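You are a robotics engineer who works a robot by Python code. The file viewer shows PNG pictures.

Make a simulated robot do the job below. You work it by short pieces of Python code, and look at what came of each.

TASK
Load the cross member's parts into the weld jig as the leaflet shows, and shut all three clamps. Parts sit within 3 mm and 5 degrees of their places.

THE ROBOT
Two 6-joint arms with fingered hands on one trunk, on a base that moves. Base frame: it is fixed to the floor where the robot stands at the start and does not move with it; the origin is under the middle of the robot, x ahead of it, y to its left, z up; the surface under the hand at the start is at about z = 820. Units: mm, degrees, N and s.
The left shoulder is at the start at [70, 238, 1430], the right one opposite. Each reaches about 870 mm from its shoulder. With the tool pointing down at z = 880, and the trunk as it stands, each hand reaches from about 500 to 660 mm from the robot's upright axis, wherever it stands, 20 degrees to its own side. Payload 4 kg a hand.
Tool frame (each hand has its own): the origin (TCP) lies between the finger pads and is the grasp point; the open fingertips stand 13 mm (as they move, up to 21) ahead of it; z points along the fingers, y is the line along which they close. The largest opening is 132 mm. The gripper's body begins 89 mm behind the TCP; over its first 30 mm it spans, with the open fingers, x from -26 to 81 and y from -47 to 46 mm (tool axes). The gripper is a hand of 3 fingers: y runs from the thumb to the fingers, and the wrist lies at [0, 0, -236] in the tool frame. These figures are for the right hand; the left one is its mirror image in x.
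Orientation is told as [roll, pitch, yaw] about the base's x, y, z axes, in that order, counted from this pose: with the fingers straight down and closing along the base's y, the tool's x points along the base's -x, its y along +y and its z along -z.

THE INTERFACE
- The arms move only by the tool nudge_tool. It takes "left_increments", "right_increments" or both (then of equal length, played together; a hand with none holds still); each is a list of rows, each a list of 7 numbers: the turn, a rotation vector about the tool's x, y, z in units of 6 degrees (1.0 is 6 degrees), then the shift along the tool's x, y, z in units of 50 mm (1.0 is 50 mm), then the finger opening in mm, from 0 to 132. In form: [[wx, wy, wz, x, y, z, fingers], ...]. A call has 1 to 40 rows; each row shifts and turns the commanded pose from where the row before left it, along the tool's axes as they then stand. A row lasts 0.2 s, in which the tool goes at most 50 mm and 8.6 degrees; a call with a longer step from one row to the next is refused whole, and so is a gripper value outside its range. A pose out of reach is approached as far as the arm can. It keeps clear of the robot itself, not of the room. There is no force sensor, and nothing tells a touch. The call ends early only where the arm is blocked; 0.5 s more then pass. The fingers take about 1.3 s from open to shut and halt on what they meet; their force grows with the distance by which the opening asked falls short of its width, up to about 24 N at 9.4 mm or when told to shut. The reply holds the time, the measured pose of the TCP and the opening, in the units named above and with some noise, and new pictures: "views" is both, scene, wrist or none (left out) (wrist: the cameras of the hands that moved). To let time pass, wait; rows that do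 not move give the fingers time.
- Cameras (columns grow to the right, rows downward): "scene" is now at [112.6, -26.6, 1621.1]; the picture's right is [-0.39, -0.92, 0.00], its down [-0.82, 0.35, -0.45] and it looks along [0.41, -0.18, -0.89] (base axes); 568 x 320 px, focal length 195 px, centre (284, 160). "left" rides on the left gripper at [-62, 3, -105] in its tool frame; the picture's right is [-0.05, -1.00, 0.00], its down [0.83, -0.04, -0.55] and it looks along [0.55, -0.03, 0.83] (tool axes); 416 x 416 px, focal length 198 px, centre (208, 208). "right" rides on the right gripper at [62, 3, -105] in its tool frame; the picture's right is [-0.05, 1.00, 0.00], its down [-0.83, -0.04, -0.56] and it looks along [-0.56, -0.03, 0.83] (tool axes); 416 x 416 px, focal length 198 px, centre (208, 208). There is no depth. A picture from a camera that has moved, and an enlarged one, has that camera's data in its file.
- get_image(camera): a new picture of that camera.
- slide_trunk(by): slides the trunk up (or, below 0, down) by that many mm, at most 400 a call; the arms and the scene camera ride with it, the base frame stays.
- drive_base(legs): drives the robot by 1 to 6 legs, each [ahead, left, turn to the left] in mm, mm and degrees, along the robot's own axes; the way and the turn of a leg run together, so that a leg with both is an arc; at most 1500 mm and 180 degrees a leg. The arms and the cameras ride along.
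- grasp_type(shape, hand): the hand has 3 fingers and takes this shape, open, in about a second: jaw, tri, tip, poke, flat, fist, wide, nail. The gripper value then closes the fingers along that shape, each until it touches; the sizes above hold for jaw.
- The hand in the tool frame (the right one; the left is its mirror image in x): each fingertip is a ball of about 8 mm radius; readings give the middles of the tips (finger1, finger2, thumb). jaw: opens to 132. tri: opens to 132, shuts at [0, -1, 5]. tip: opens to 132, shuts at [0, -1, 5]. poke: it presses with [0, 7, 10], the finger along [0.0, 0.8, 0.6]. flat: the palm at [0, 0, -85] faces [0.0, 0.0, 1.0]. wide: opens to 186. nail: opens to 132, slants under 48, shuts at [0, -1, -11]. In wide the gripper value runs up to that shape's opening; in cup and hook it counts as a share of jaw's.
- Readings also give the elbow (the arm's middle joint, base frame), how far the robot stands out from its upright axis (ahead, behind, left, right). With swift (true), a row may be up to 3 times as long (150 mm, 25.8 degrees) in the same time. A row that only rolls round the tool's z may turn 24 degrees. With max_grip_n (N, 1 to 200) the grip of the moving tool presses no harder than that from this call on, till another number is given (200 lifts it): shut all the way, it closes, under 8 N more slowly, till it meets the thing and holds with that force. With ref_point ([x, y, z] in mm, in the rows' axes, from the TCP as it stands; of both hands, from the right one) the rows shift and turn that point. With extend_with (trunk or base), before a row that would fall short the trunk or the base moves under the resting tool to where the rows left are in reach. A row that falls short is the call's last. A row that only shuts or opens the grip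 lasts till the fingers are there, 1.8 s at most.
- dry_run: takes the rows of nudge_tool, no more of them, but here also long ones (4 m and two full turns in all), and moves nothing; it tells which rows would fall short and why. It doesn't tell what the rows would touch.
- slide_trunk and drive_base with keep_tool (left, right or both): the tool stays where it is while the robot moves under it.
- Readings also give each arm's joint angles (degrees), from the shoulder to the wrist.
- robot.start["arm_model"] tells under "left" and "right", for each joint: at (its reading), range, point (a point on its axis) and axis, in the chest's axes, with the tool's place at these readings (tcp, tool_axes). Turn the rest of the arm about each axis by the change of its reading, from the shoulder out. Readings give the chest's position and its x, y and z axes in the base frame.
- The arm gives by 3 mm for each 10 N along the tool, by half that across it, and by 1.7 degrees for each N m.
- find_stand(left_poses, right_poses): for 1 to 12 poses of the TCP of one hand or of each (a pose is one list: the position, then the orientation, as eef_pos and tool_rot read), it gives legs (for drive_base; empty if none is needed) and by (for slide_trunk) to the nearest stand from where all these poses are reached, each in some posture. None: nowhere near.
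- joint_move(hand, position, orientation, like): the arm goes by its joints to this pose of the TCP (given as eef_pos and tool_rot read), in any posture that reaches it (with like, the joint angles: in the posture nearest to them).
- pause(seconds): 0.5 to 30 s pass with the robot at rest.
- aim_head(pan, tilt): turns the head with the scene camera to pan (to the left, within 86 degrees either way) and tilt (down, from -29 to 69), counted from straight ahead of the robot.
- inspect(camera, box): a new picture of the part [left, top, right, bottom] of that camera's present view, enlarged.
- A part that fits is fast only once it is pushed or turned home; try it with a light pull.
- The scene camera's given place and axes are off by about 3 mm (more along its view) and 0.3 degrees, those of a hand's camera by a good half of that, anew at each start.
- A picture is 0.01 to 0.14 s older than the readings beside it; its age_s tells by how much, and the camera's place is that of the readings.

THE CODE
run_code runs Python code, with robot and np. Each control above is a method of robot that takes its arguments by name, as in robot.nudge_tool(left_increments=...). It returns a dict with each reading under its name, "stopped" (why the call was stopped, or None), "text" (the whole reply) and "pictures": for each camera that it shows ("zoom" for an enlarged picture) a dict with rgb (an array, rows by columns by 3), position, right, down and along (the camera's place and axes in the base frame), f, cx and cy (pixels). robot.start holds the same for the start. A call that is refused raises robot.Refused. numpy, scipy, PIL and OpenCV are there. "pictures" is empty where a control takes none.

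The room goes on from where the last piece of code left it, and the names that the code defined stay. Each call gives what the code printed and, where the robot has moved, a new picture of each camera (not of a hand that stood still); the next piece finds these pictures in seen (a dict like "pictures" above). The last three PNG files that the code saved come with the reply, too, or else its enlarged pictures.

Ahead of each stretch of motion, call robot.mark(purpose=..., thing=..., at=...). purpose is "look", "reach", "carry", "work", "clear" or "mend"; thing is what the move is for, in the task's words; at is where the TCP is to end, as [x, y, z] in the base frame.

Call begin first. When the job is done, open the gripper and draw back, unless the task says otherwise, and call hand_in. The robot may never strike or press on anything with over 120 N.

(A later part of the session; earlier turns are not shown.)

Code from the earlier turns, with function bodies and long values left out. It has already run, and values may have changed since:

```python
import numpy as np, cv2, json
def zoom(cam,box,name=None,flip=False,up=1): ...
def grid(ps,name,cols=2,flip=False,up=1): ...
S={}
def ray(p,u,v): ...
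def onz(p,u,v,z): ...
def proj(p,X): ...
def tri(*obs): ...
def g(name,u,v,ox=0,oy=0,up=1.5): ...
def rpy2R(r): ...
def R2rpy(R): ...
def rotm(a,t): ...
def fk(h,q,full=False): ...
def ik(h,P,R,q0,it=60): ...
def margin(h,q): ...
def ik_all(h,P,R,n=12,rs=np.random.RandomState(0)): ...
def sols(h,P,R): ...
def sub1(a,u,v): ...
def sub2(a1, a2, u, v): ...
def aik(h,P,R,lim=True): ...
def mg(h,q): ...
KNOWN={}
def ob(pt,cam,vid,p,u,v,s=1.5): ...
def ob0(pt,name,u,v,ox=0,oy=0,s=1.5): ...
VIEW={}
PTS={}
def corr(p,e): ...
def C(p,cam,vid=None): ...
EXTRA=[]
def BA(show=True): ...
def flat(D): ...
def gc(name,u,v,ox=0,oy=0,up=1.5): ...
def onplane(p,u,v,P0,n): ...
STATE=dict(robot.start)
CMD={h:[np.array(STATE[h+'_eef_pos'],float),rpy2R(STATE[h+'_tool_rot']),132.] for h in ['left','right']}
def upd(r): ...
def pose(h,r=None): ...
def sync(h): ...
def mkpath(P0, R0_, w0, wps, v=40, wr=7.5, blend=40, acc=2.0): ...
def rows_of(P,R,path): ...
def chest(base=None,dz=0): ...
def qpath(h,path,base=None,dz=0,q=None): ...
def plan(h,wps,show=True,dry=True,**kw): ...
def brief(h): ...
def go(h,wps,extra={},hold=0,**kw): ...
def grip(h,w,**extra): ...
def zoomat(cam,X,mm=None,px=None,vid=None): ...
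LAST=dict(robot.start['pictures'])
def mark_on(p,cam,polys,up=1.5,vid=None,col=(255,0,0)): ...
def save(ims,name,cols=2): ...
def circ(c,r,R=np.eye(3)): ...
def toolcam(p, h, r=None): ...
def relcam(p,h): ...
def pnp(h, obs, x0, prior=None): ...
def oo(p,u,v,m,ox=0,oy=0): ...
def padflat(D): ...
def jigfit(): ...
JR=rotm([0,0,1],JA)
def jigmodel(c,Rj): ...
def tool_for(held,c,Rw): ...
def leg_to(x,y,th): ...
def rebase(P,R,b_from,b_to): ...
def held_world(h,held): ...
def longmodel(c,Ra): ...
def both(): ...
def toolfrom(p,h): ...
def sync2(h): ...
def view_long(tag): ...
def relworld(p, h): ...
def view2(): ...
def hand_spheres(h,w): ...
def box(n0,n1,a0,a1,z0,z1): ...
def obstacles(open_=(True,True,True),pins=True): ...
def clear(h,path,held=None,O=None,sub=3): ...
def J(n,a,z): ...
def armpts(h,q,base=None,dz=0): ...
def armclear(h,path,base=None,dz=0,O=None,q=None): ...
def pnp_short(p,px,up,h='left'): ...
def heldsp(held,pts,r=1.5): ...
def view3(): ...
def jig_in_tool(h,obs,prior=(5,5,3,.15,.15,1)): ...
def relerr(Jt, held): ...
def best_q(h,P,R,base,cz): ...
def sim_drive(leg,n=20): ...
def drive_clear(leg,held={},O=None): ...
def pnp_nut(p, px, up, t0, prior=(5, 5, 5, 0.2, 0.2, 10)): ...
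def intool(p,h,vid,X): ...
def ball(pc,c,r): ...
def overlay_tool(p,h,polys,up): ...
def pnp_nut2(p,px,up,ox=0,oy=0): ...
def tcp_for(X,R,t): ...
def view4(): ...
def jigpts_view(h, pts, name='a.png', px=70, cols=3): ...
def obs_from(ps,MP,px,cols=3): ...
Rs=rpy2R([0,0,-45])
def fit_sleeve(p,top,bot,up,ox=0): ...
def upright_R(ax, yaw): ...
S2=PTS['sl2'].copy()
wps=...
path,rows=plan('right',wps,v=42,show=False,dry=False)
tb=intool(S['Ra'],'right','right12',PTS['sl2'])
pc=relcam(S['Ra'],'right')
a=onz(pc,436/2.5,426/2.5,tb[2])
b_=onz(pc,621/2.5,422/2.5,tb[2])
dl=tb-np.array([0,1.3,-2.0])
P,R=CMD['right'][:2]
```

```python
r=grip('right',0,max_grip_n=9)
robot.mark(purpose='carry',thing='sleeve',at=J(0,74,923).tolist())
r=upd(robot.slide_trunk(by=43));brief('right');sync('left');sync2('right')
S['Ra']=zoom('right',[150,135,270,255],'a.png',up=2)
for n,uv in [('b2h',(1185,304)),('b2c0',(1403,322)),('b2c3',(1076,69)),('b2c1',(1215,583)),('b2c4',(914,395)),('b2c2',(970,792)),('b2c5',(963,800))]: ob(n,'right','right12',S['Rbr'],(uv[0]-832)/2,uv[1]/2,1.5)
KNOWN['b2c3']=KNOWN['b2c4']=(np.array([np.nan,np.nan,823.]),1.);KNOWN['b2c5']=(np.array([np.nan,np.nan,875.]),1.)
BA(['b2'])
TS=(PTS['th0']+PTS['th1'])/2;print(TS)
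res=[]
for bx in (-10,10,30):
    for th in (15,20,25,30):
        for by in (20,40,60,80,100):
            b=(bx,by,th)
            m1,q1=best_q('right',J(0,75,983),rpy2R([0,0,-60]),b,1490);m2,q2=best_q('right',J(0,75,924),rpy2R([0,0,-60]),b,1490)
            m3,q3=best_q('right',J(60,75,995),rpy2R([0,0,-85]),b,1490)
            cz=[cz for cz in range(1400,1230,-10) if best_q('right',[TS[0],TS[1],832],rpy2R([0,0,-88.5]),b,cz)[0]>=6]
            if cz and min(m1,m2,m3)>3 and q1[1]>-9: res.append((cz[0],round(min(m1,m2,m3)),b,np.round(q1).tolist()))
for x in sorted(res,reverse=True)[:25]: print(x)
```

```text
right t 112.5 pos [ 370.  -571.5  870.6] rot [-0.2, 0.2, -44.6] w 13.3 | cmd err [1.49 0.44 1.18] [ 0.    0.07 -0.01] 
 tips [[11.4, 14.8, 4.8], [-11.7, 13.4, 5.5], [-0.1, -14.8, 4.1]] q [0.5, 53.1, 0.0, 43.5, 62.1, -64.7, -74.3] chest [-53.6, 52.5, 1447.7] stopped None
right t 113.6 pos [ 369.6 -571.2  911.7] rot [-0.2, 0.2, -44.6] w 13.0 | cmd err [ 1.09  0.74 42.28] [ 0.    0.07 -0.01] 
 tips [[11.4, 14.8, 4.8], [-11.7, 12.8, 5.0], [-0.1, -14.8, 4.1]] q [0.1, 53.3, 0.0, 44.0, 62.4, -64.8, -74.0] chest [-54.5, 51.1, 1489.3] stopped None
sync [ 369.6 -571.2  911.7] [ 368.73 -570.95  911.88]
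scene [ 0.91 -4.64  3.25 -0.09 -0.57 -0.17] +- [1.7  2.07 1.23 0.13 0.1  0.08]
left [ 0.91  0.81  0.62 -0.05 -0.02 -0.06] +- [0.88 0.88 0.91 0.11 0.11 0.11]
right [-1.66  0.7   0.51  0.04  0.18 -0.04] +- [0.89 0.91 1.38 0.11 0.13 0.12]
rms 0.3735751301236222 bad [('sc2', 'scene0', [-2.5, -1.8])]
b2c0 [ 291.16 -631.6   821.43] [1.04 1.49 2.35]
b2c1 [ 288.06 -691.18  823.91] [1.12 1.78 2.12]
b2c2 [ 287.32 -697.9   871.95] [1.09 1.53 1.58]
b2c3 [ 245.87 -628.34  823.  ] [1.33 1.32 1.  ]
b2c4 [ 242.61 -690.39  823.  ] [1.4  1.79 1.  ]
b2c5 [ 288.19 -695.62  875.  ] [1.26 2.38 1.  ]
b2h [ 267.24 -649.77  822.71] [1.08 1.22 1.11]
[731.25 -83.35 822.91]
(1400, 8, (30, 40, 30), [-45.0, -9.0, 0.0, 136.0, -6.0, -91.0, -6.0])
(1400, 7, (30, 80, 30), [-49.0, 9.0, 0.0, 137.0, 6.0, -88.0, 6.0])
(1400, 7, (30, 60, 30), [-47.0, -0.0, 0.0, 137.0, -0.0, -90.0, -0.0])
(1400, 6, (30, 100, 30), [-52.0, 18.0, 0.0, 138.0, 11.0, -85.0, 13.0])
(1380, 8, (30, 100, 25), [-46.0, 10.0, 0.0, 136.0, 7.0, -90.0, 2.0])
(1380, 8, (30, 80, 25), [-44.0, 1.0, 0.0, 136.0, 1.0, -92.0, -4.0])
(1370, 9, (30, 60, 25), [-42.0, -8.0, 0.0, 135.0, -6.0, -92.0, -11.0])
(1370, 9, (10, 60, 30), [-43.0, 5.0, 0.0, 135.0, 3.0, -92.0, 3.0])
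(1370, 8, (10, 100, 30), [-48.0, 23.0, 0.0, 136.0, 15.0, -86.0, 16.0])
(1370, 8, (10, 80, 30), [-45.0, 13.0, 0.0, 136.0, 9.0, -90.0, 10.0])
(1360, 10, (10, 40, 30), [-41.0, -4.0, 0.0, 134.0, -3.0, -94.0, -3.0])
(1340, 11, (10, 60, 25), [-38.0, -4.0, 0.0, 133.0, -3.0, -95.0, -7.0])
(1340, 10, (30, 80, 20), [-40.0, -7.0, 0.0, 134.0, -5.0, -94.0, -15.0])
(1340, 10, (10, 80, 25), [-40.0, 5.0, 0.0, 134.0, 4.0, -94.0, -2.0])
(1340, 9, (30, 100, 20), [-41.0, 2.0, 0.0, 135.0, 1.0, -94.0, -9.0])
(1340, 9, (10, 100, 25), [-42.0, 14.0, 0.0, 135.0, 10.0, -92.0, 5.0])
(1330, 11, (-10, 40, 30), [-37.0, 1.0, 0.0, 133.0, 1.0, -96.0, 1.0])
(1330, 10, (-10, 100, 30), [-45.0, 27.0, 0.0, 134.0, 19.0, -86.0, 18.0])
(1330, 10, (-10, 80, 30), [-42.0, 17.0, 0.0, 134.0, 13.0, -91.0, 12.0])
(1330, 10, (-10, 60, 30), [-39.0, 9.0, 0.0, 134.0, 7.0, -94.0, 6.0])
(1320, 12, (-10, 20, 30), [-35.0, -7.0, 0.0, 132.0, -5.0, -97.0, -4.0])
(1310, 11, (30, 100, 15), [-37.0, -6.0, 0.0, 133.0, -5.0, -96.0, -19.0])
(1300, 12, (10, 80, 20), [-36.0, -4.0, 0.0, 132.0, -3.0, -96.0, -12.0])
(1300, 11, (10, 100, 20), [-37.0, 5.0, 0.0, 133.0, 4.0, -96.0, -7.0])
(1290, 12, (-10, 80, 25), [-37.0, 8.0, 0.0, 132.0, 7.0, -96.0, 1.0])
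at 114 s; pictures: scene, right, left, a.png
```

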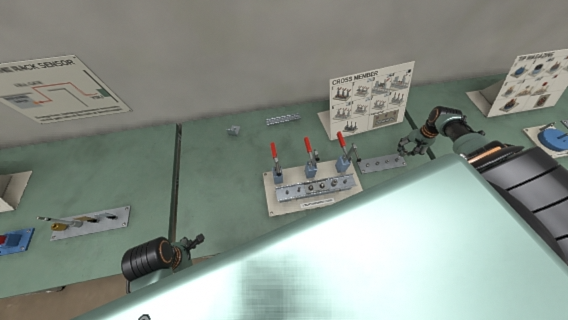

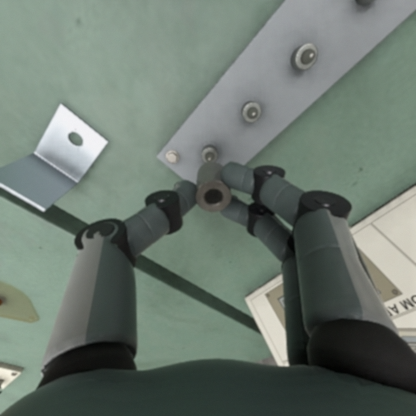

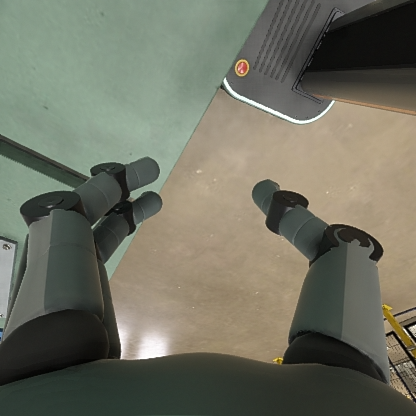

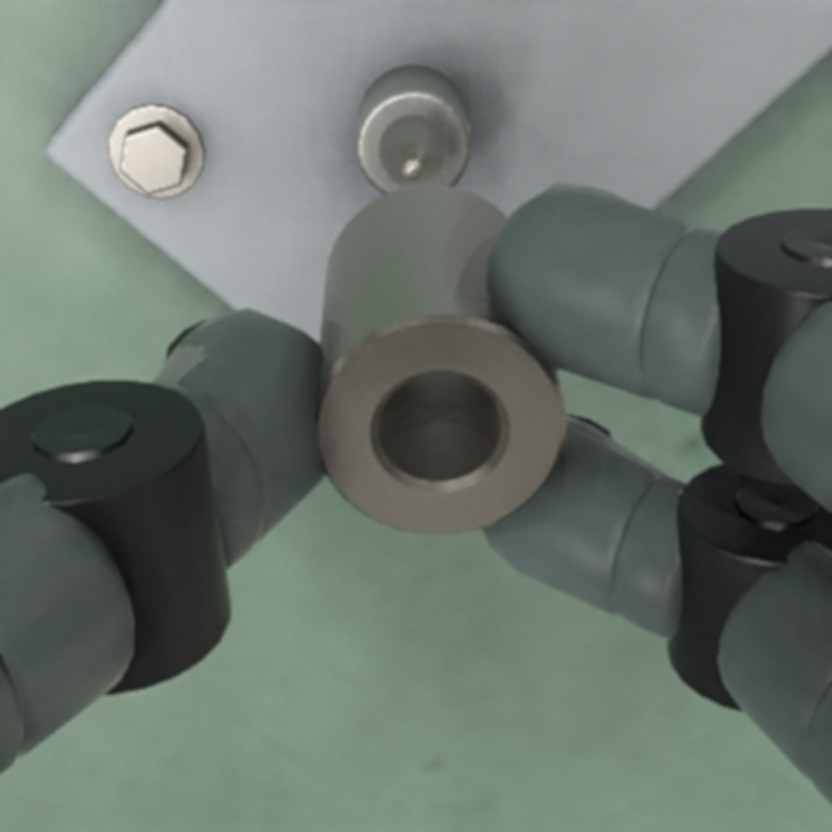

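```python
SV=fit_sleeve(S['Ra'],[(319,425),(567,422),(442,315),(442,533)],[(427,185),(355,215),(492,204),(326,272)],2)
sb=SV[0]+32*SV[1];hs=np.array([np.r_[SV[0]+s*SV[1],11] for s in (8,16,22)])
C2=(10,50,30)
Rp=upright_R(SV[1],-58);Pb=tcp_for(J(0,75,947),Rp,sb);print(Pb,R2rpy(Rp))
Ppre=Pb+[-22,-6,10]
P1,R1=rebase(Ppre,Rp,C2,STATE['robot x, y, heading']);print(P1,R2rpy(R1))
wps=[(J(30,-335,925),[0,0,-52],0),(J(-45,-185,945),[0,0,-62],0),(P1,R1,0)]
path,rows=plan('right',wps,v=42,acc=2.5);clear('right',path,hs)
leg=leg_to(*C2);bs=sim_drive(leg);b=STATE['robot x, y, heading']
sv=list(CMD['right']);CMD['right']=[P1,R1,0]
clear('right',[(*rebase(P1,R1,b,x),0) for x in bs],hs,sub=1);CMD['right']=sv
print(leg,[np.round(rebase(*pose('left'),b,x)[0]) for x in bs[4::5]])
```

```text
top [ 0.09  1.99 -1.52] bottom [-0.6   1.15 30.46] tilt [-1.23 -1.5 ] res [-0.03 -0.03  0.01  0.01 -0.04 -0.03  0.07  0.06]
[296.41 -60.37 977.43] [  1.5    1.23 -57.98]
[ 159.27 -142.58  987.43] [  1.5    1.23 -77.08]
[ 366. -565.  913.] [ -0.   0. -45.] 0 ([-1.0, 53.0, 0.0, 45.0, 62.0, -65.0, -72.0], 43)
[ 356. -545.  915.] [ -0.   0. -47.] 0 ([-9.0, 55.0, 0.0, 56.0, 65.0, -64.0, -64.0], 51)
[ 341. -513.  919.] [ -0.   0. -49.] 0 ([-19.0, 58.0, 0.0, 68.0, 67.0, -61.0, -51.0], 47)
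[ 324. -478.  924.] [ -0.   0. -51.] 0 ([-28.0, 61.0, 0.0, 80.0, 67.0, -57.0, -39.0], 38)
[ 307. -443.  929.] [ -0.   0. -54.] 0 ([-35.0, 64.0, 0.0, 89.0, 65.0, -55.0, -26.0], 31)
[ 290. -407.  933.] [  0.   0. -56.] 0 ([-40.0, 65.0, 0.0, 97.0, 60.0, -54.0, -15.0], 26)
[ 274. -372.  938.] [  0.   0. -58.] 0 ([-43.0, 65.0, 0.0, 105.0, 55.0, -55.0, -4.0], 23)
[ 257. -337.  943.] [  0.   0. -61.] 0 ([-44.0, 62.0, 0.0, 111.0, 48.0, -58.0, 4.0], 22)
[ 240. -302.  949.] [  0.   0. -63.] 0 ([-45.0, 57.0, 0.0, 118.0, 42.0, -63.0, 10.0], 21)
[ 223. -268.  957.] [  0.   0. -66.] 0 ([-45.0, 51.0, 0.0, 123.0, 36.0, -69.0, 14.0], 21)
[ 205. -234.  965.] [  1.   1. -69.] 0 ([-45.0, 41.0, 0.0, 128.0, 29.0, -76.0, 15.0], 16)
[ 188. -200.  974.] [  1.   1. -72.] 0 ([-45.0, 29.0, 0.0, 133.0, 20.0, -83.0, 12.0], 11)
[ 172. -168.  981.] [  1.   1. -75.] 0 ([-46.0, 14.0, 0.0, 136.0, 11.0, -87.0, 6.0], 8)
[ 163. -149.  986.] [  1.   1. -77.] 0 ([-47.0, 5.0, 0.0, 137.0, 4.0, -89.0, 1.0], 7)
[ 159. -143.  987.] [  2.   1. -77.] 0 ([-48.0, 1.0, 0.0, 138.0, 2.0, -89.0, -1.0], 6)
every row is in reach
right fingertips at the last pose, as now bent (base frame): [[173.0, -126.0, 984.0], [176.0, -150.0, 983.0], [146.0, -144.0, 984.0]]
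clear [('pad2', (27.5, 8)), ('spin2', (30.4, 8)), ('pin-125', (41.7, 8)), ('held-pin-125', (48.1, 9)), ('pin-75', (53.0, 9)), ('plate2', (58.6, 7))]
clear [('held-pin75', (18.9, 19)), ('pad0', (32.2, 19)), ('pin75', (33.5, 19)), ('spin0', (36.4, 19)), ('held-pin125', (58.6, 19)), ('pin125', (63.3, 19))]
[57.46417767241881, -25.609492822656076, 19.1] [array([114., 340., 984.]), array([105., 350., 984.]), array([ 95., 359., 984.]), array([ 85., 368., 984.])]
at 114 s; pictures: scene
```

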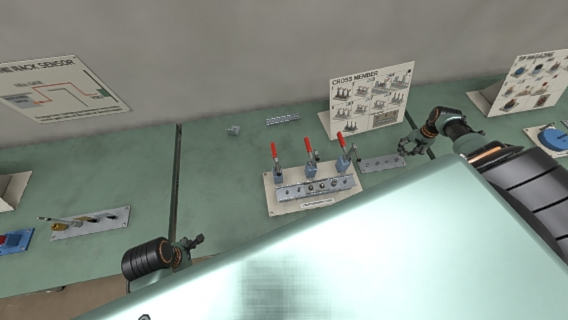

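```python
r=go('right',wps,v=42,acc=2.5)
r=upd(robot.drive_base(legs=[leg_to(*C2)]));print(r['stopped'],r['clock'],r['robot x, y, heading'])
r=upd(robot.pause(seconds=0.5));brief('right');print(r['robot x, y, heading']);sync('left');sync2('right')
wps=[(Pb+[-3,-1,5],Rp,0,14),(Pb,Rp,0,8)]
path,rows=plan('right',wps,show=True);clear('right',path,hs)
```

```text
right t 117.8 pos [ 163.3 -141.9  987.1] rot [1.5, 1.1, -77.2] w 13.7 | cmd err [ 4.03  0.68 -0.33] [-0.13 -0.03 -0.12] 
 tips [[11.4, 14.8, 4.8], [-11.7, 12.8, 5.0], [-0.1, -14.8, 4.1]] q [-47.3, 0.4, 0.0, 137.9, 1.4, -89.1, -1.5] chest [-55.4, 52.8, 1489.2] stopped None
None 119.5 [8.5, 49.2, 30.0]
right t 120.0 pos [276.9 -63.2 987.5] rot [1.4, 1.1, -58.3] w 13.7 | cmd err [117.63  79.38   0.07] [-0.16  0.04 18.79] 
 tips [[11.4, 14.8, 4.8], [-11.7, 12.8, 5.0], [-0.1, -14.8, 4.1]] q [-47.3, 0.4, 0.0, 137.9, 1.4, -89.1, -1.5] chest [6.8, 50.8, 1489.5] stopped None
[8.7, 49.2, 30.0]
sync [276.9 -63.2 987.5] [275.21 -64.31 987.33]
[278. -63. 987.] [  1.   1. -58.] 0 ([-46.0, 0.0, 0.0, 137.0, 1.0, -90.0, -1.0], 7)
[285. -63. 985.] [  1.   1. -58.] 0 ([-45.0, 2.0, 0.0, 136.0, 2.0, -90.0, -1.0], 8)
[292. -61. 981.] [  1.   1. -58.] 0 ([-44.0, 3.0, 0.0, 135.0, 3.0, -90.0, 0.0], 9)
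[296. -61. 979.] [  2.   1. -58.] 0 ([-43.0, 4.0, 0.0, 134.0, 4.0, -90.0, 0.0], 10)
[296. -60. 977.] [  2.   1. -58.] 0 ([-43.0, 4.0, 0.0, 134.0, 4.0, -90.0, 0.0], 10)
every row is in reach
right fingertips at the last pose, as now bent (base frame): [[303.0, -42.0, 973.0], [314.0, -63.0, 972.0], [284.0, -68.0, 973.0]]
clear [('held-pin75', (4.3, 4)), ('pad0', (22.7, 4)), ('pin75', (24.0, 4)), ('spin0', (27.8, 3)), ('held-pin125', (45.4, 4)), ('arm0', (49.4, 4))]
at 120 s; pictures: scene, right, left
```

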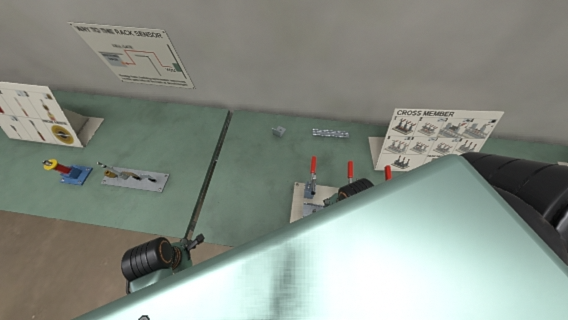

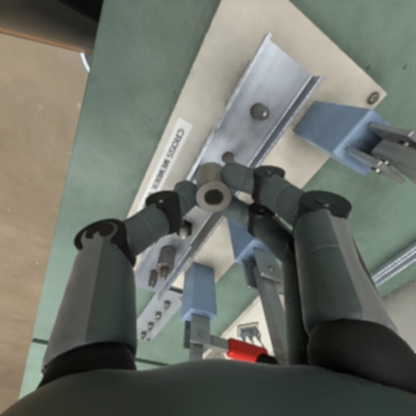

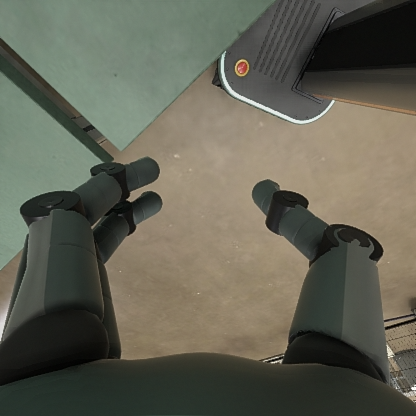

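```python
r=go('right',wps,hold=1);sync2('right')
S['Ra']=zoom('right',[150,125,270,245],'b.png',up=2)
MP=[(0,125,26.8),(-28,170,15),(28,170,15),(0,-75,47.3),(0,-24,25.4),(0,75,0)]
ps=jigpts_view('right',MP)
```

```text
right t 121.4 pos [294.7 -60.6 976.3] rot [1.4, 1.1, -58.3] w 13.7 | cmd err [-1.71 -0.23 -1.13] [-0.17  0.02 -0.31] 
 tips [[11.4, 14.8, 4.8], [-11.7, 12.8, 5.0], [-0.1, -14.8, 4.1]] q [-43.0, 3.8, 0.0, 134.5, 3.9, -89.9, 0.9] chest [7.2, 50.6, 1489.5] stopped None
sync [294.7 -60.6 976.3] [295.35 -61.41 977.65]
at 121 s; pictures: scene, right, b.png, a.png
```

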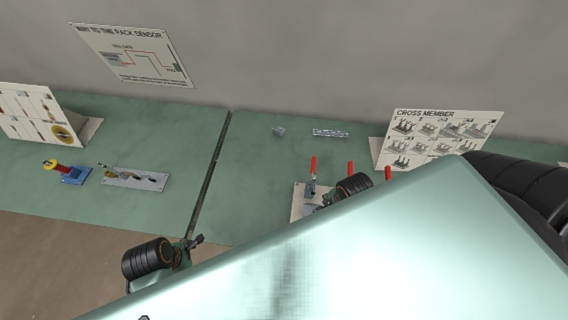

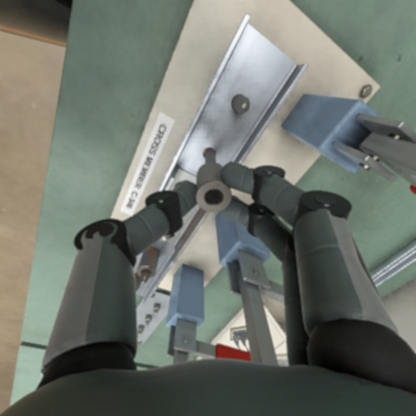

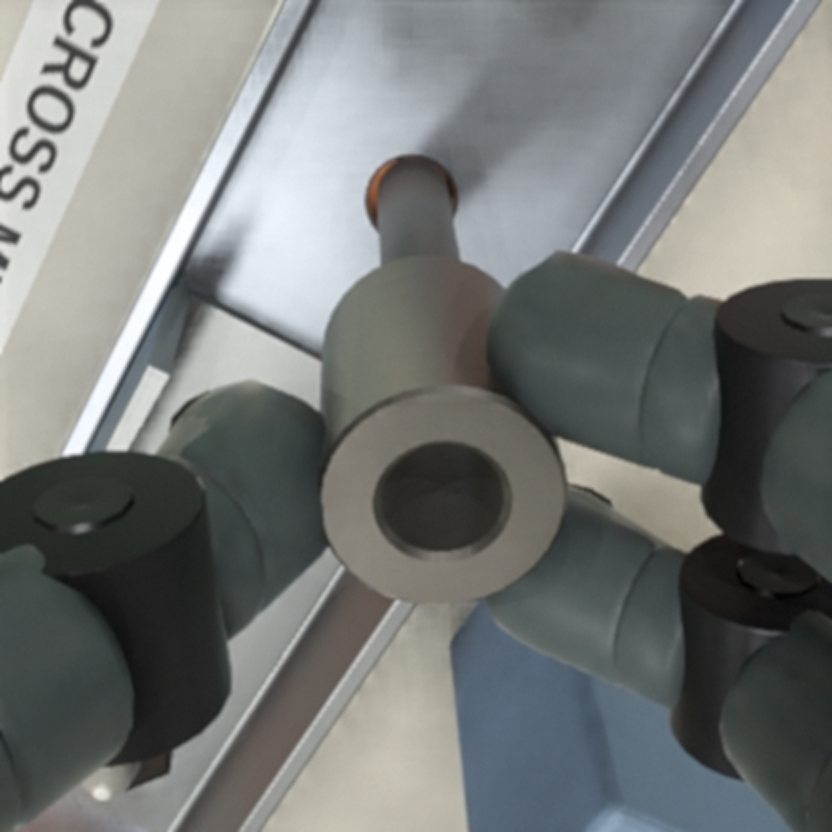

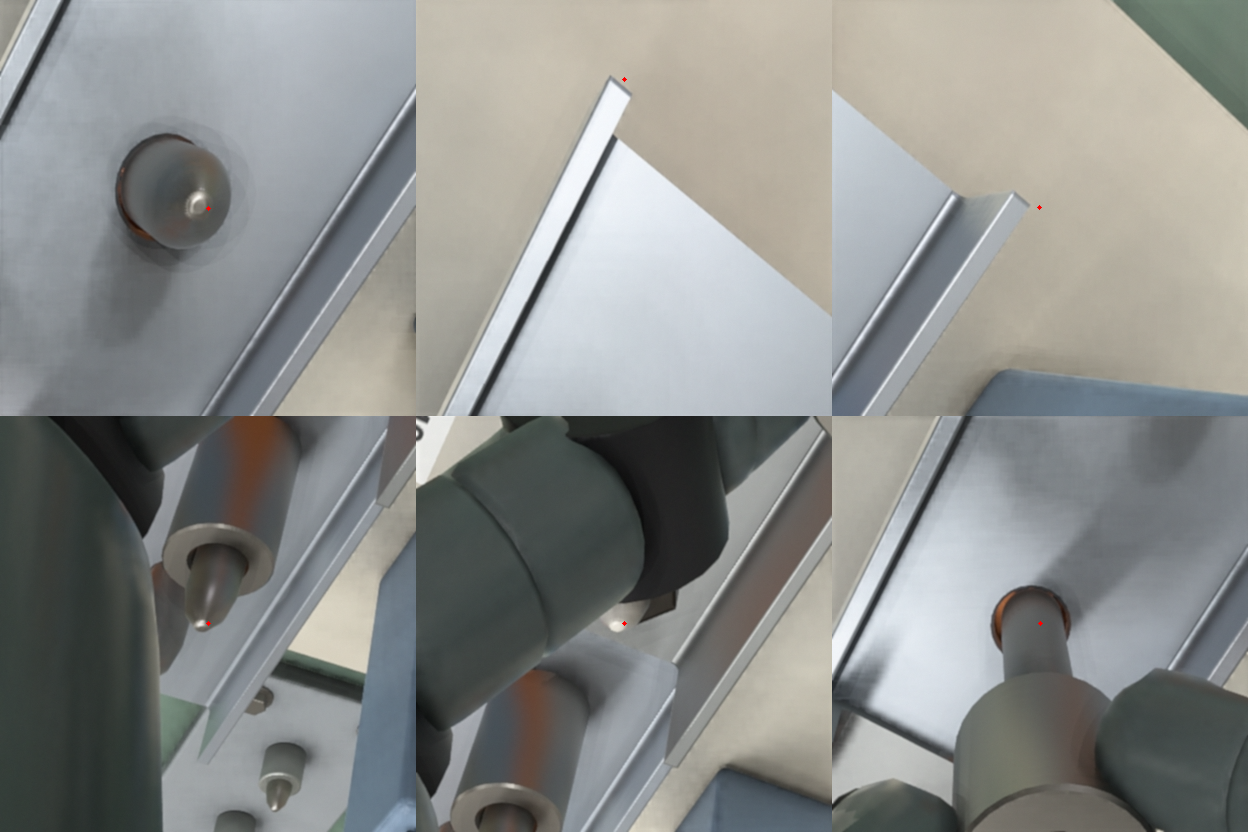

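```python
Jt=jig_in_tool('right',obs_from(ps,MP,[(198,205),(611,76),(1030,206),(202,628),(617,626),(1032,625)]),prior=(5,5,3,.3,.3,1))
SV=fit_sleeve(S['Ra'],[(321,496),(568,493),(444,385),(444,603)],[(427,256),(355,284),(492,275),(324,345)],2)
sb=SV[0]+32*SV[1];e=Jt[1].T@(sb-Jt[0]);print('top',Jt[1].T@(SV[0]-Jt[0]),'bottom',e)
dl=JR@np.array([-e[0],75-e[1],0]);print(dl)
if np.linalg.norm(dl)<3.5:
    P,R=CMD['right'][:2]
    r=go('right',[(P+dl+[0,0,-2],R,0,4),(P+dl+[0,0,-(e[2]-18)],R,0,6)],acc=1)
    S['Ra']=zoom('right',[150,125,270,245],'b.png',up=2)
```

```text
pnp [-64.67 -40.56  81.23   0.09  -0.15  -0.11] sd [0.08 0.11 0.14 0.16 0.13 0.04] res [ 0.06  1.34  0.19  0.36 -0.18 -1.13 -0.54 -0.23  0.17  0.48  0.19 -1.04]
top [-0.04  2.13 -1.44] bottom [-0.76  0.97 30.53] tilt [-1.29 -2.08] res [-0.05 -0.06  0.02  0.02 -0.09 -0.02  0.13  0.08]
top [ 0.05 74.58 85.28] bottom [-0.2  74.44 53.28]
[0.21 0.55 0.  ]
right t 123.4 pos [297.3 -61.  940.7] rot [1.4, 1.1, -58.3] w 13.8 | cmd err [ 2.07 -0.55 -0.99] [-0.1   0.04 -0.05] 
 tips [[11.4, 14.8, 4.8], [-11.6, 13.9, 5.6], [-0.1, -14.8, 4.1]] q [-42.1, 2.8, 0.0, 127.8, 3.2, -84.1, -0.2] chest [7.3, 50.5, 1489.5] stopped None
at 123 s; pictures: scene, right, b.png
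```

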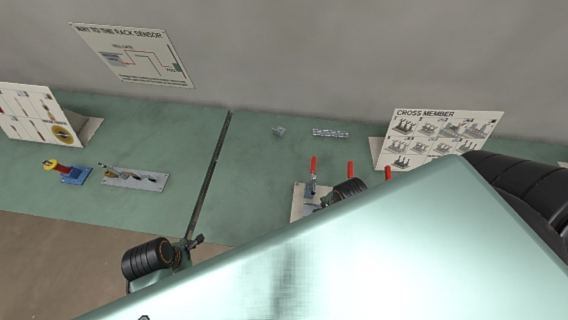

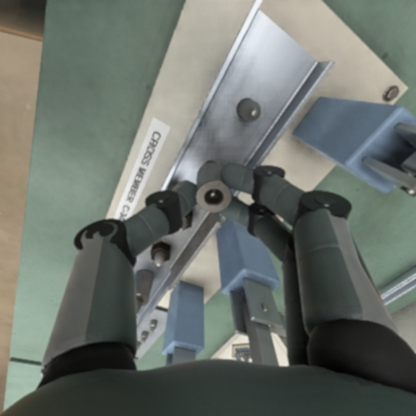

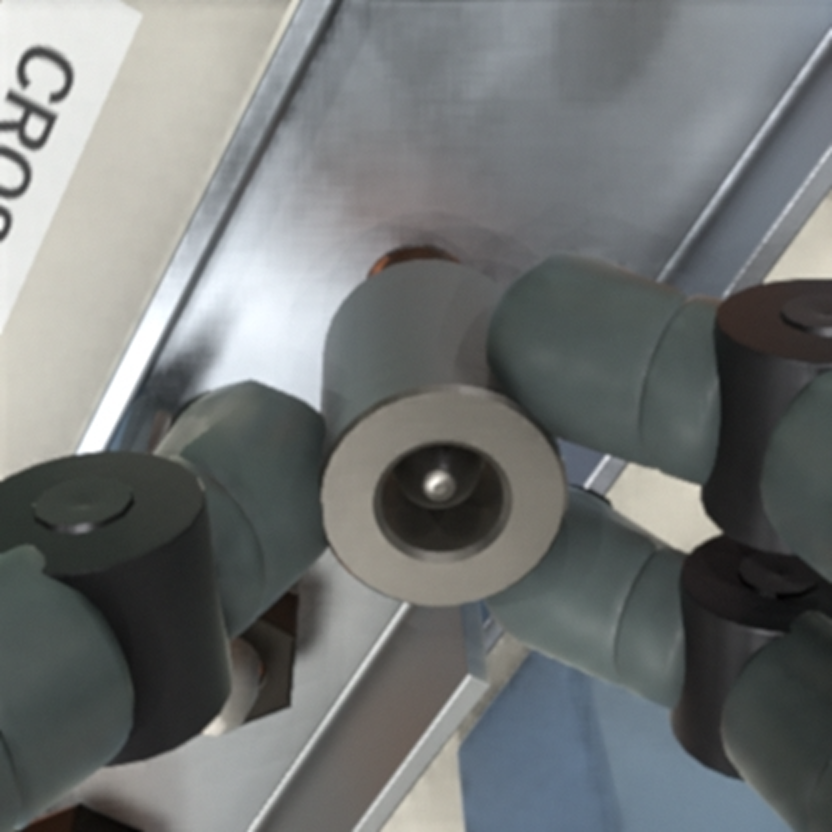

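```python
P,R=CMD['right'][:2]
r=go('right',[(P+[-0.3,0,-17.6],R,0,6)],acc=1)
S['Rb']=zoom('right',[150,125,270,245])
robot.mark(purpose='clear',thing='sleeve',at=J(0,72,975).tolist())
r=grip('right',25)
S['Ra']=zoom('right',[150,125,270,245]);grid([S['Rb'],S['Ra']],'a.png',up=2)
d=PTS['th0']-PTS['th1'];tang=np.degrees(np.arctan2(-d[0],d[1]));print(tang)
Rt=rpy2R([0,0,tang-90])
P,R=CMD['right'][:2]
wps=[(P+[0,0,36],None,25,15),(J(25,70,990),[0,0,-72],32,26),(J(130,66,1000),Rt,44),(np.r_[TS[:2],1000],Rt,48)]
path,rows=plan('right',wps,v=44);clear('right',path)
for dz in (-120,-130,-140): armclear('right',[(np.r_[TS[:2],1000+dz],Rt,48),(np.r_[TS[:2],833.5],Rt,48)],dz=dz,q=[37,27,0,50,21,-91,10])
```

```text
right t 124.5 pos [297.6 -60.5 924.3] rot [1.4, 1.2, -58.3] w 13.8 | cmd err [ 2.67 -0.05  0.21] [-0.01  0.1  -0.05] 
 tips [[11.4, 14.8, 4.8], [-12.6, 13.8, 5.1], [-0.1, -14.8, 4.1]] q [-41.3, 2.6, 0.0, 124.3, 3.2, -81.4, -0.5] chest [7.2, 50.6, 1489.5] stopped None
right t 125.7 pos [297.6 -60.4 924.1] rot [1.4, 1.1, -58.3] w 24.7 | cmd err [2.67 0.05 0.01] [-0.1   0.04 -0.05] 
 tips [[11.8, 19.8, 4.7], [-12.0, 20.5, 4.5], [0.0, -21.6, 3.4]] q [-41.3, 2.6, 0.0, 124.2, 3.1, -81.4, -0.5] chest [7.2, 50.7, 1489.5] stopped None
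1.6429027249060455
[295. -60. 928.] [  1.   1. -58.] 25 ([-41.0, 2.0, 0.0, 125.0, 3.0, -82.0, -1.0], 19)
[295. -60. 938.] [  1.   1. -58.] 25 ([-42.0, 2.0, 0.0, 127.0, 3.0, -84.0, -0.0], 17)
[296. -61. 953.] [  1.   1. -59.] 25 ([-42.0, 3.0, 0.0, 130.0, 3.0, -86.0, 0.0], 14)
[303. -62. 968.] [  1.   1. -62.] 27 ([-41.0, 4.0, 0.0, 132.0, 4.0, -90.0, 5.0], 12)
[320. -64. 983.] [  0.   0. -69.] 31 ([-38.0, 8.0, 0.0, 133.0, 7.0, -95.0, 15.0], 11)
[350. -66. 992.] [  0.   0. -76.] 35 ([-33.0, 15.0, 0.0, 132.0, 13.0, -98.0, 26.0], 12)
[391. -69. 996.] [  0.   0. -83.] 40 ([-26.0, 22.0, 0.0, 128.0, 20.0, -99.0, 36.0], 16)
[433. -71. 999.] [  0.   0. -87.] 43 ([-20.0, 27.0, 0.0, 122.0, 25.0, -99.0, 41.0], 16)
[ 476.  -73. 1000.] [  0.   0. -88.] 45 ([-13.0, 29.0, 0.0, 115.0, 29.0, -99.0, 41.0], 16)
[ 519.  -75. 1000.] [  0.   0. -88.] 45 ([-6.0, 30.0, 0.0, 108.0, 30.0, -99.0, 37.0], 16)
[ 562.  -76. 1000.] [  0.   0. -88.] 46 ([1.0, 30.0, 0.0, 99.0, 30.0, -99.0, 33.0], 16)
[ 604.  -78. 1000.] [  0.   0. -88.] 46 ([8.0, 29.0, 0.0, 90.0, 29.0, -98.0, 28.0], 17)
[ 647.  -80. 1000.] [  0.   0. -88.] 47 ([16.0, 28.0, 0.0, 79.0, 27.0, -96.0, 23.0], 19)
[ 690.  -82. 1000.] [  0.   0. -88.] 47 ([25.0, 27.0, 0.0, 65.0, 24.0, -93.0, 17.0], 22)
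[ 721.  -83. 1000.] [  0.   0. -88.] 48 ([33.0, 26.0, 0.0, 53.0, 22.0, -90.0, 13.0], 25)
[ 731.  -83. 1000.] [  0.   0. -88.] 48 ([36.0, 26.0, 0.0, 48.0, 20.0, -88.0, 12.0], 27)
every row is in reach
right fingertips at the last pose, as now bent (base frame): [[753.0, -68.0, 995.0], [753.0, -92.0, 995.0], [712.0, -81.0, 996.0]]
clear [('pin75', (6.2, 0)), ('pin125', (14.7, 0)), ('pad0', (27.9, 3)), ('spin0', (32.9, 4)), ('arm0', (34.9, 5)), ('plate0', (38.0, 0))]
arm [('arm1', (32.1, 0)), ('spin1', (37.7, 0)), ('pad1', (50.1, 0))] last q [ 40.  24.   0.  34.  18. -77.   8.] elbow [ 432.45 -127.21 1165.91]
arm [('arm1', (23.3, 0)), ('spin1', (28.2, 0)), ('pad1', (42.4, 0))] last q [ 39.  24.   0.  38.  19. -80.   9.] elbow [ 429.06 -131.94 1152.02]
arm [('arm1', (14.9, 0)), ('spin1', (19.0, 0)), ('pad1', (35.2, 0))] last q [ 38.  25.   0.  41.  19. -82.  10.] elbow [ 426.59 -136.08 1139.37]
at 126 s; pictures: scene, right, a.png
```

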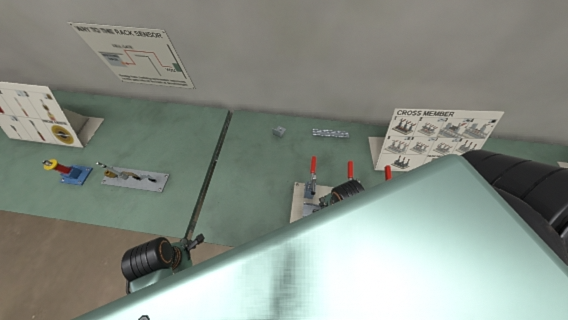

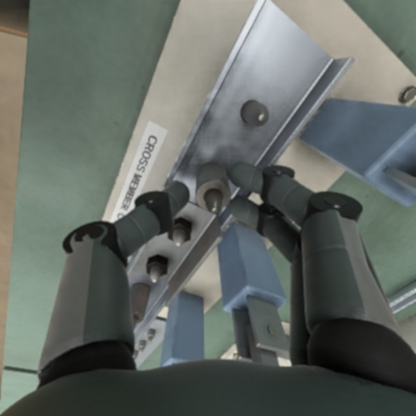

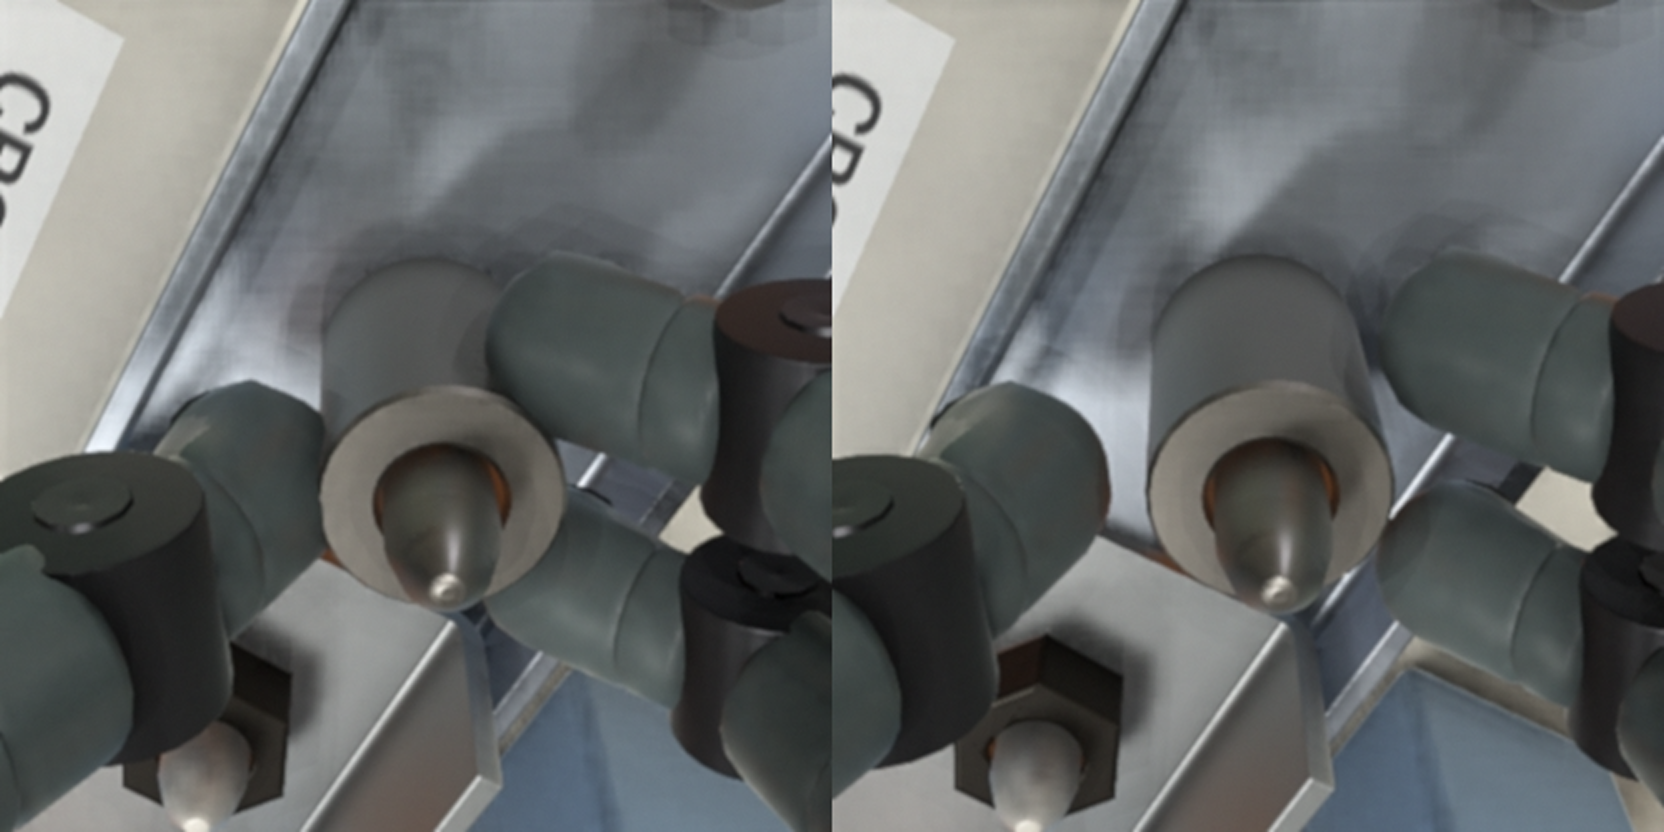

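```python
wps[-1]=(np.r_[TS[:2],982],Rt,48)
robot.mark(purpose='reach',thing='top strap',at=[float(TS[0]),float(TS[1]),834.])
r=go('right',wps,v=44);print(r['right_elbow'],r['left_eef_pos'],r['left_elbow']);sync2('right')
LAST['scene']=robot.get_image(camera='scene')['pictures']['scene']
S['Ra']=zoom('right',[90,0,330,240]);
save([mark_on(S['Ra'],'right',[PTS[n] for n in ['th0','th1','tc0','tc1','tc2','tc3']],2.5)],'a.png',1)
S['sa']=zoom('scene',[290,100,480,215],'b.png',up=2.5)
```

```text
right t 130.1 pos [733.1 -81.  980.4] rot [0.2, 0.0, -88.3] w 47.6 | cmd err [ 1.85  2.35 -1.6 ] [ 0.01 -0.2   0.06] 
 tips [[11.9, 32.0, 5.7], [-12.5, 31.7, 5.1], [0.0, -33.0, 4.0]] q [36.1, 25.1, 0.0, 46.2, 20.1, -85.1, 11.1] chest [9.2, 50.5, 1487.6] stopped None
[422.8, -144.9, 1273.8] [85.9, 369.8, 982.7] [-190.1, 216.3, 1209.7]
sync [733.1 -81.  980.4] [731.73 -81.21 981.5 ]
at 130 s; pictures: scene, right, a.png, b.png
```

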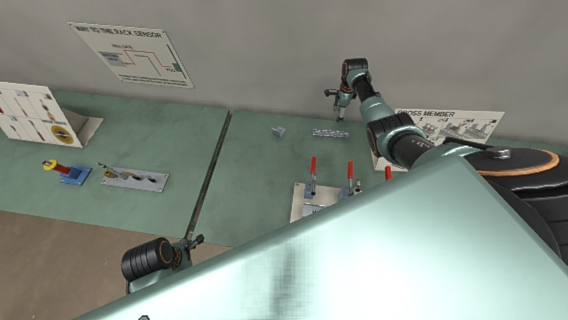

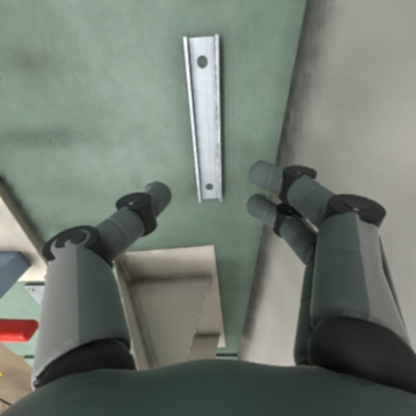

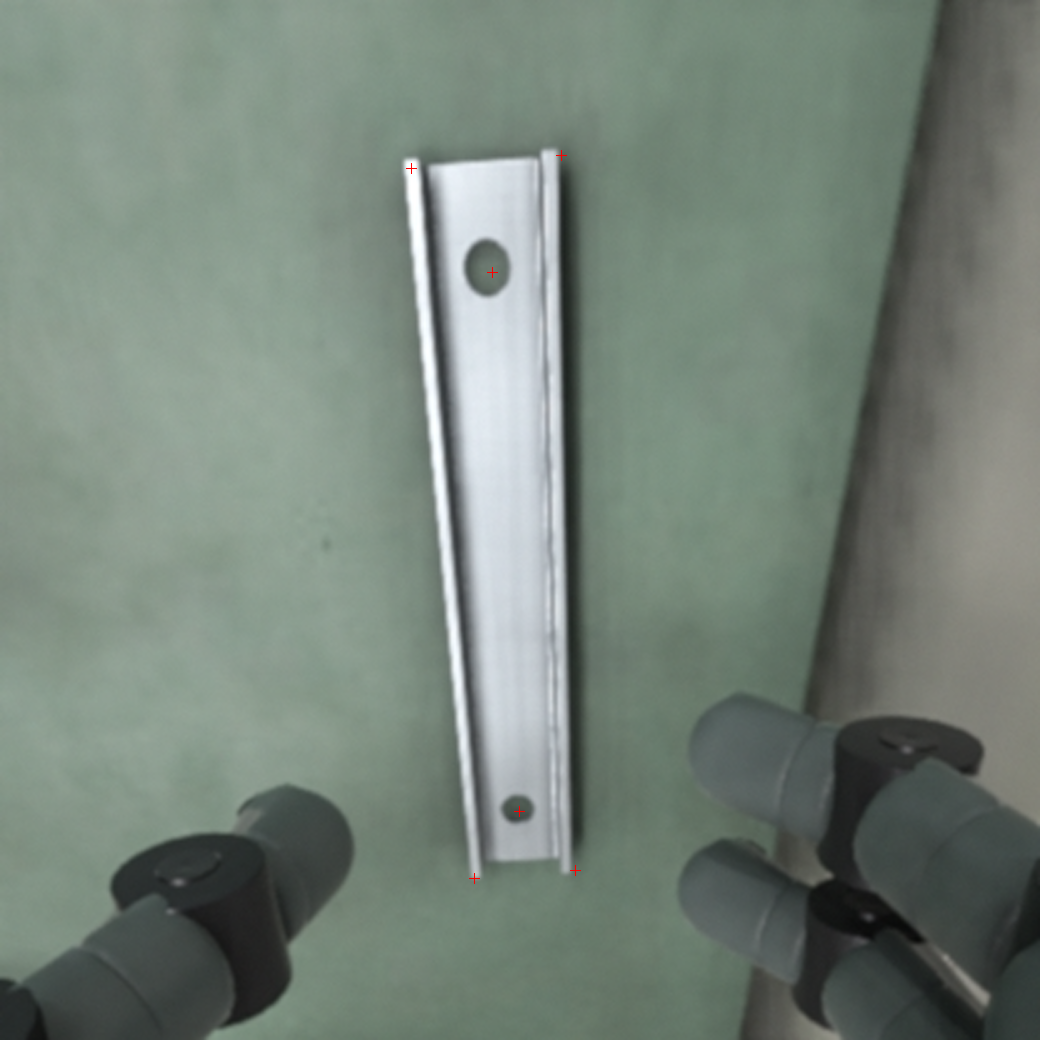

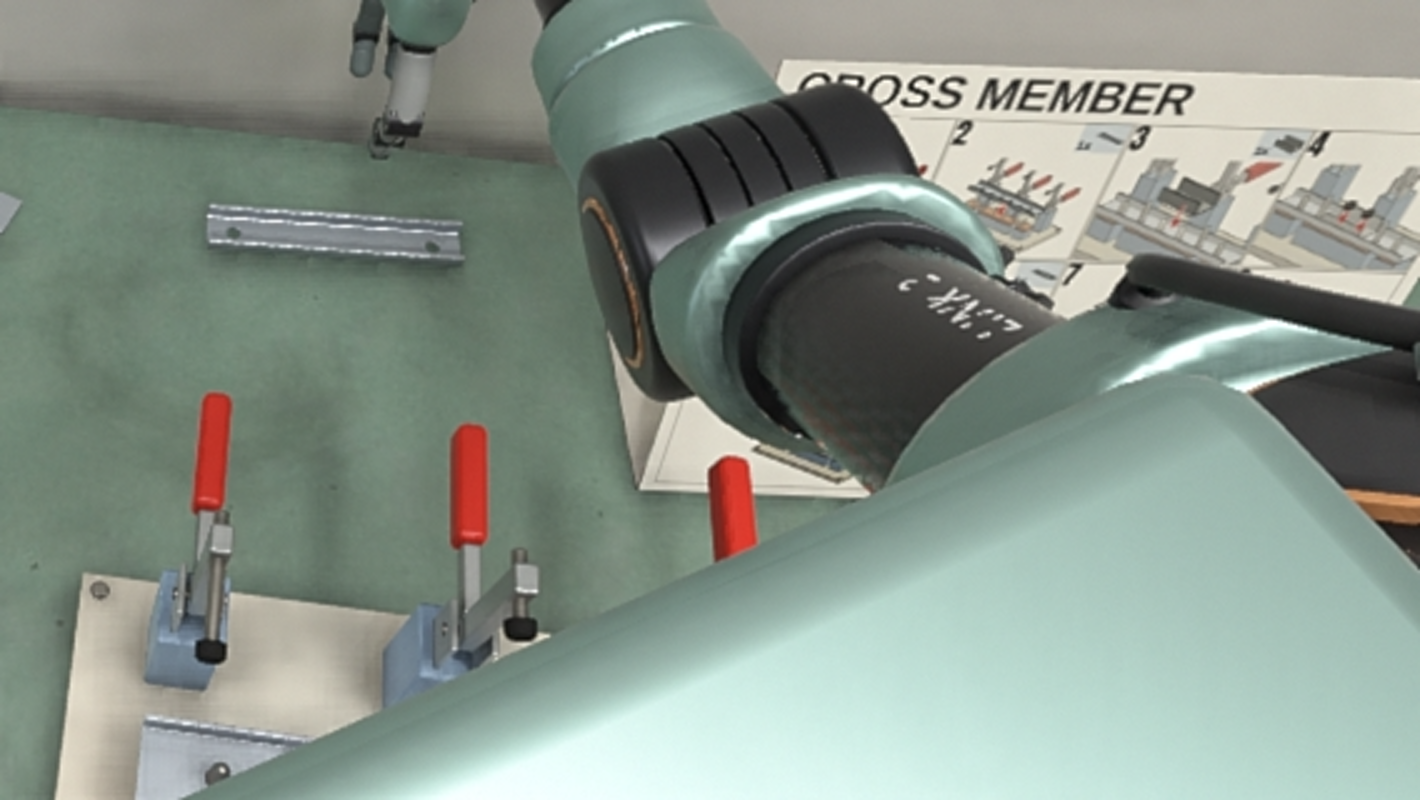

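```python
for n,uv in [('th0',(487,267)),('th1',(518,809)),('tc1',(404,159)),('tc0',(557,149)),('tc3',(471,877)),('tc2',(571,873))]: ob(n,'right','right13',S['Ra'],uv[0]/2.5,uv[1]/2.5,.8)
EXTRA.append(lambda D:np.array([D['th0'][2]-D['th1'][2],D['tc0'][2]-D['tc1'][2],D['tc0'][2]-D['tc2'][2],D['tc0'][2]-D['tc3'][2]])/.2)
r=upd(robot.slide_trunk(by=-120));brief('right');print(r['right_elbow']);sync('left');sync2('right')
S['Ra']=zoom('right',[130,0,290,160]);S['Rb']=zoom('right',[140,170,280,310]);grid([S['Ra'],S['Rb']],'a.png',up=2)
```

```text
right t 132.2 pos [732.9 -82.5 860.7] rot [0.1, 0.0, -88.3] w 47.6 | cmd err [   0.48   -1.4  -120.25] [-0.05  0.1  -0.  ] 
 tips [[11.9, 32.0, 5.7], [-12.5, 31.7, 5.1], [0.0, -33.0, 4.0]] q [36.0, 25.1, 0.0, 46.2, 20.1, -85.0, 11.1] chest [9.8, 50.5, 1370.9] stopped None
[426.0, -140.2, 1152.0]
sync [732.9 -82.5 860.7] [730.95 -80.73 862.02]
at 132 s; pictures: scene, right, left, a.png
```

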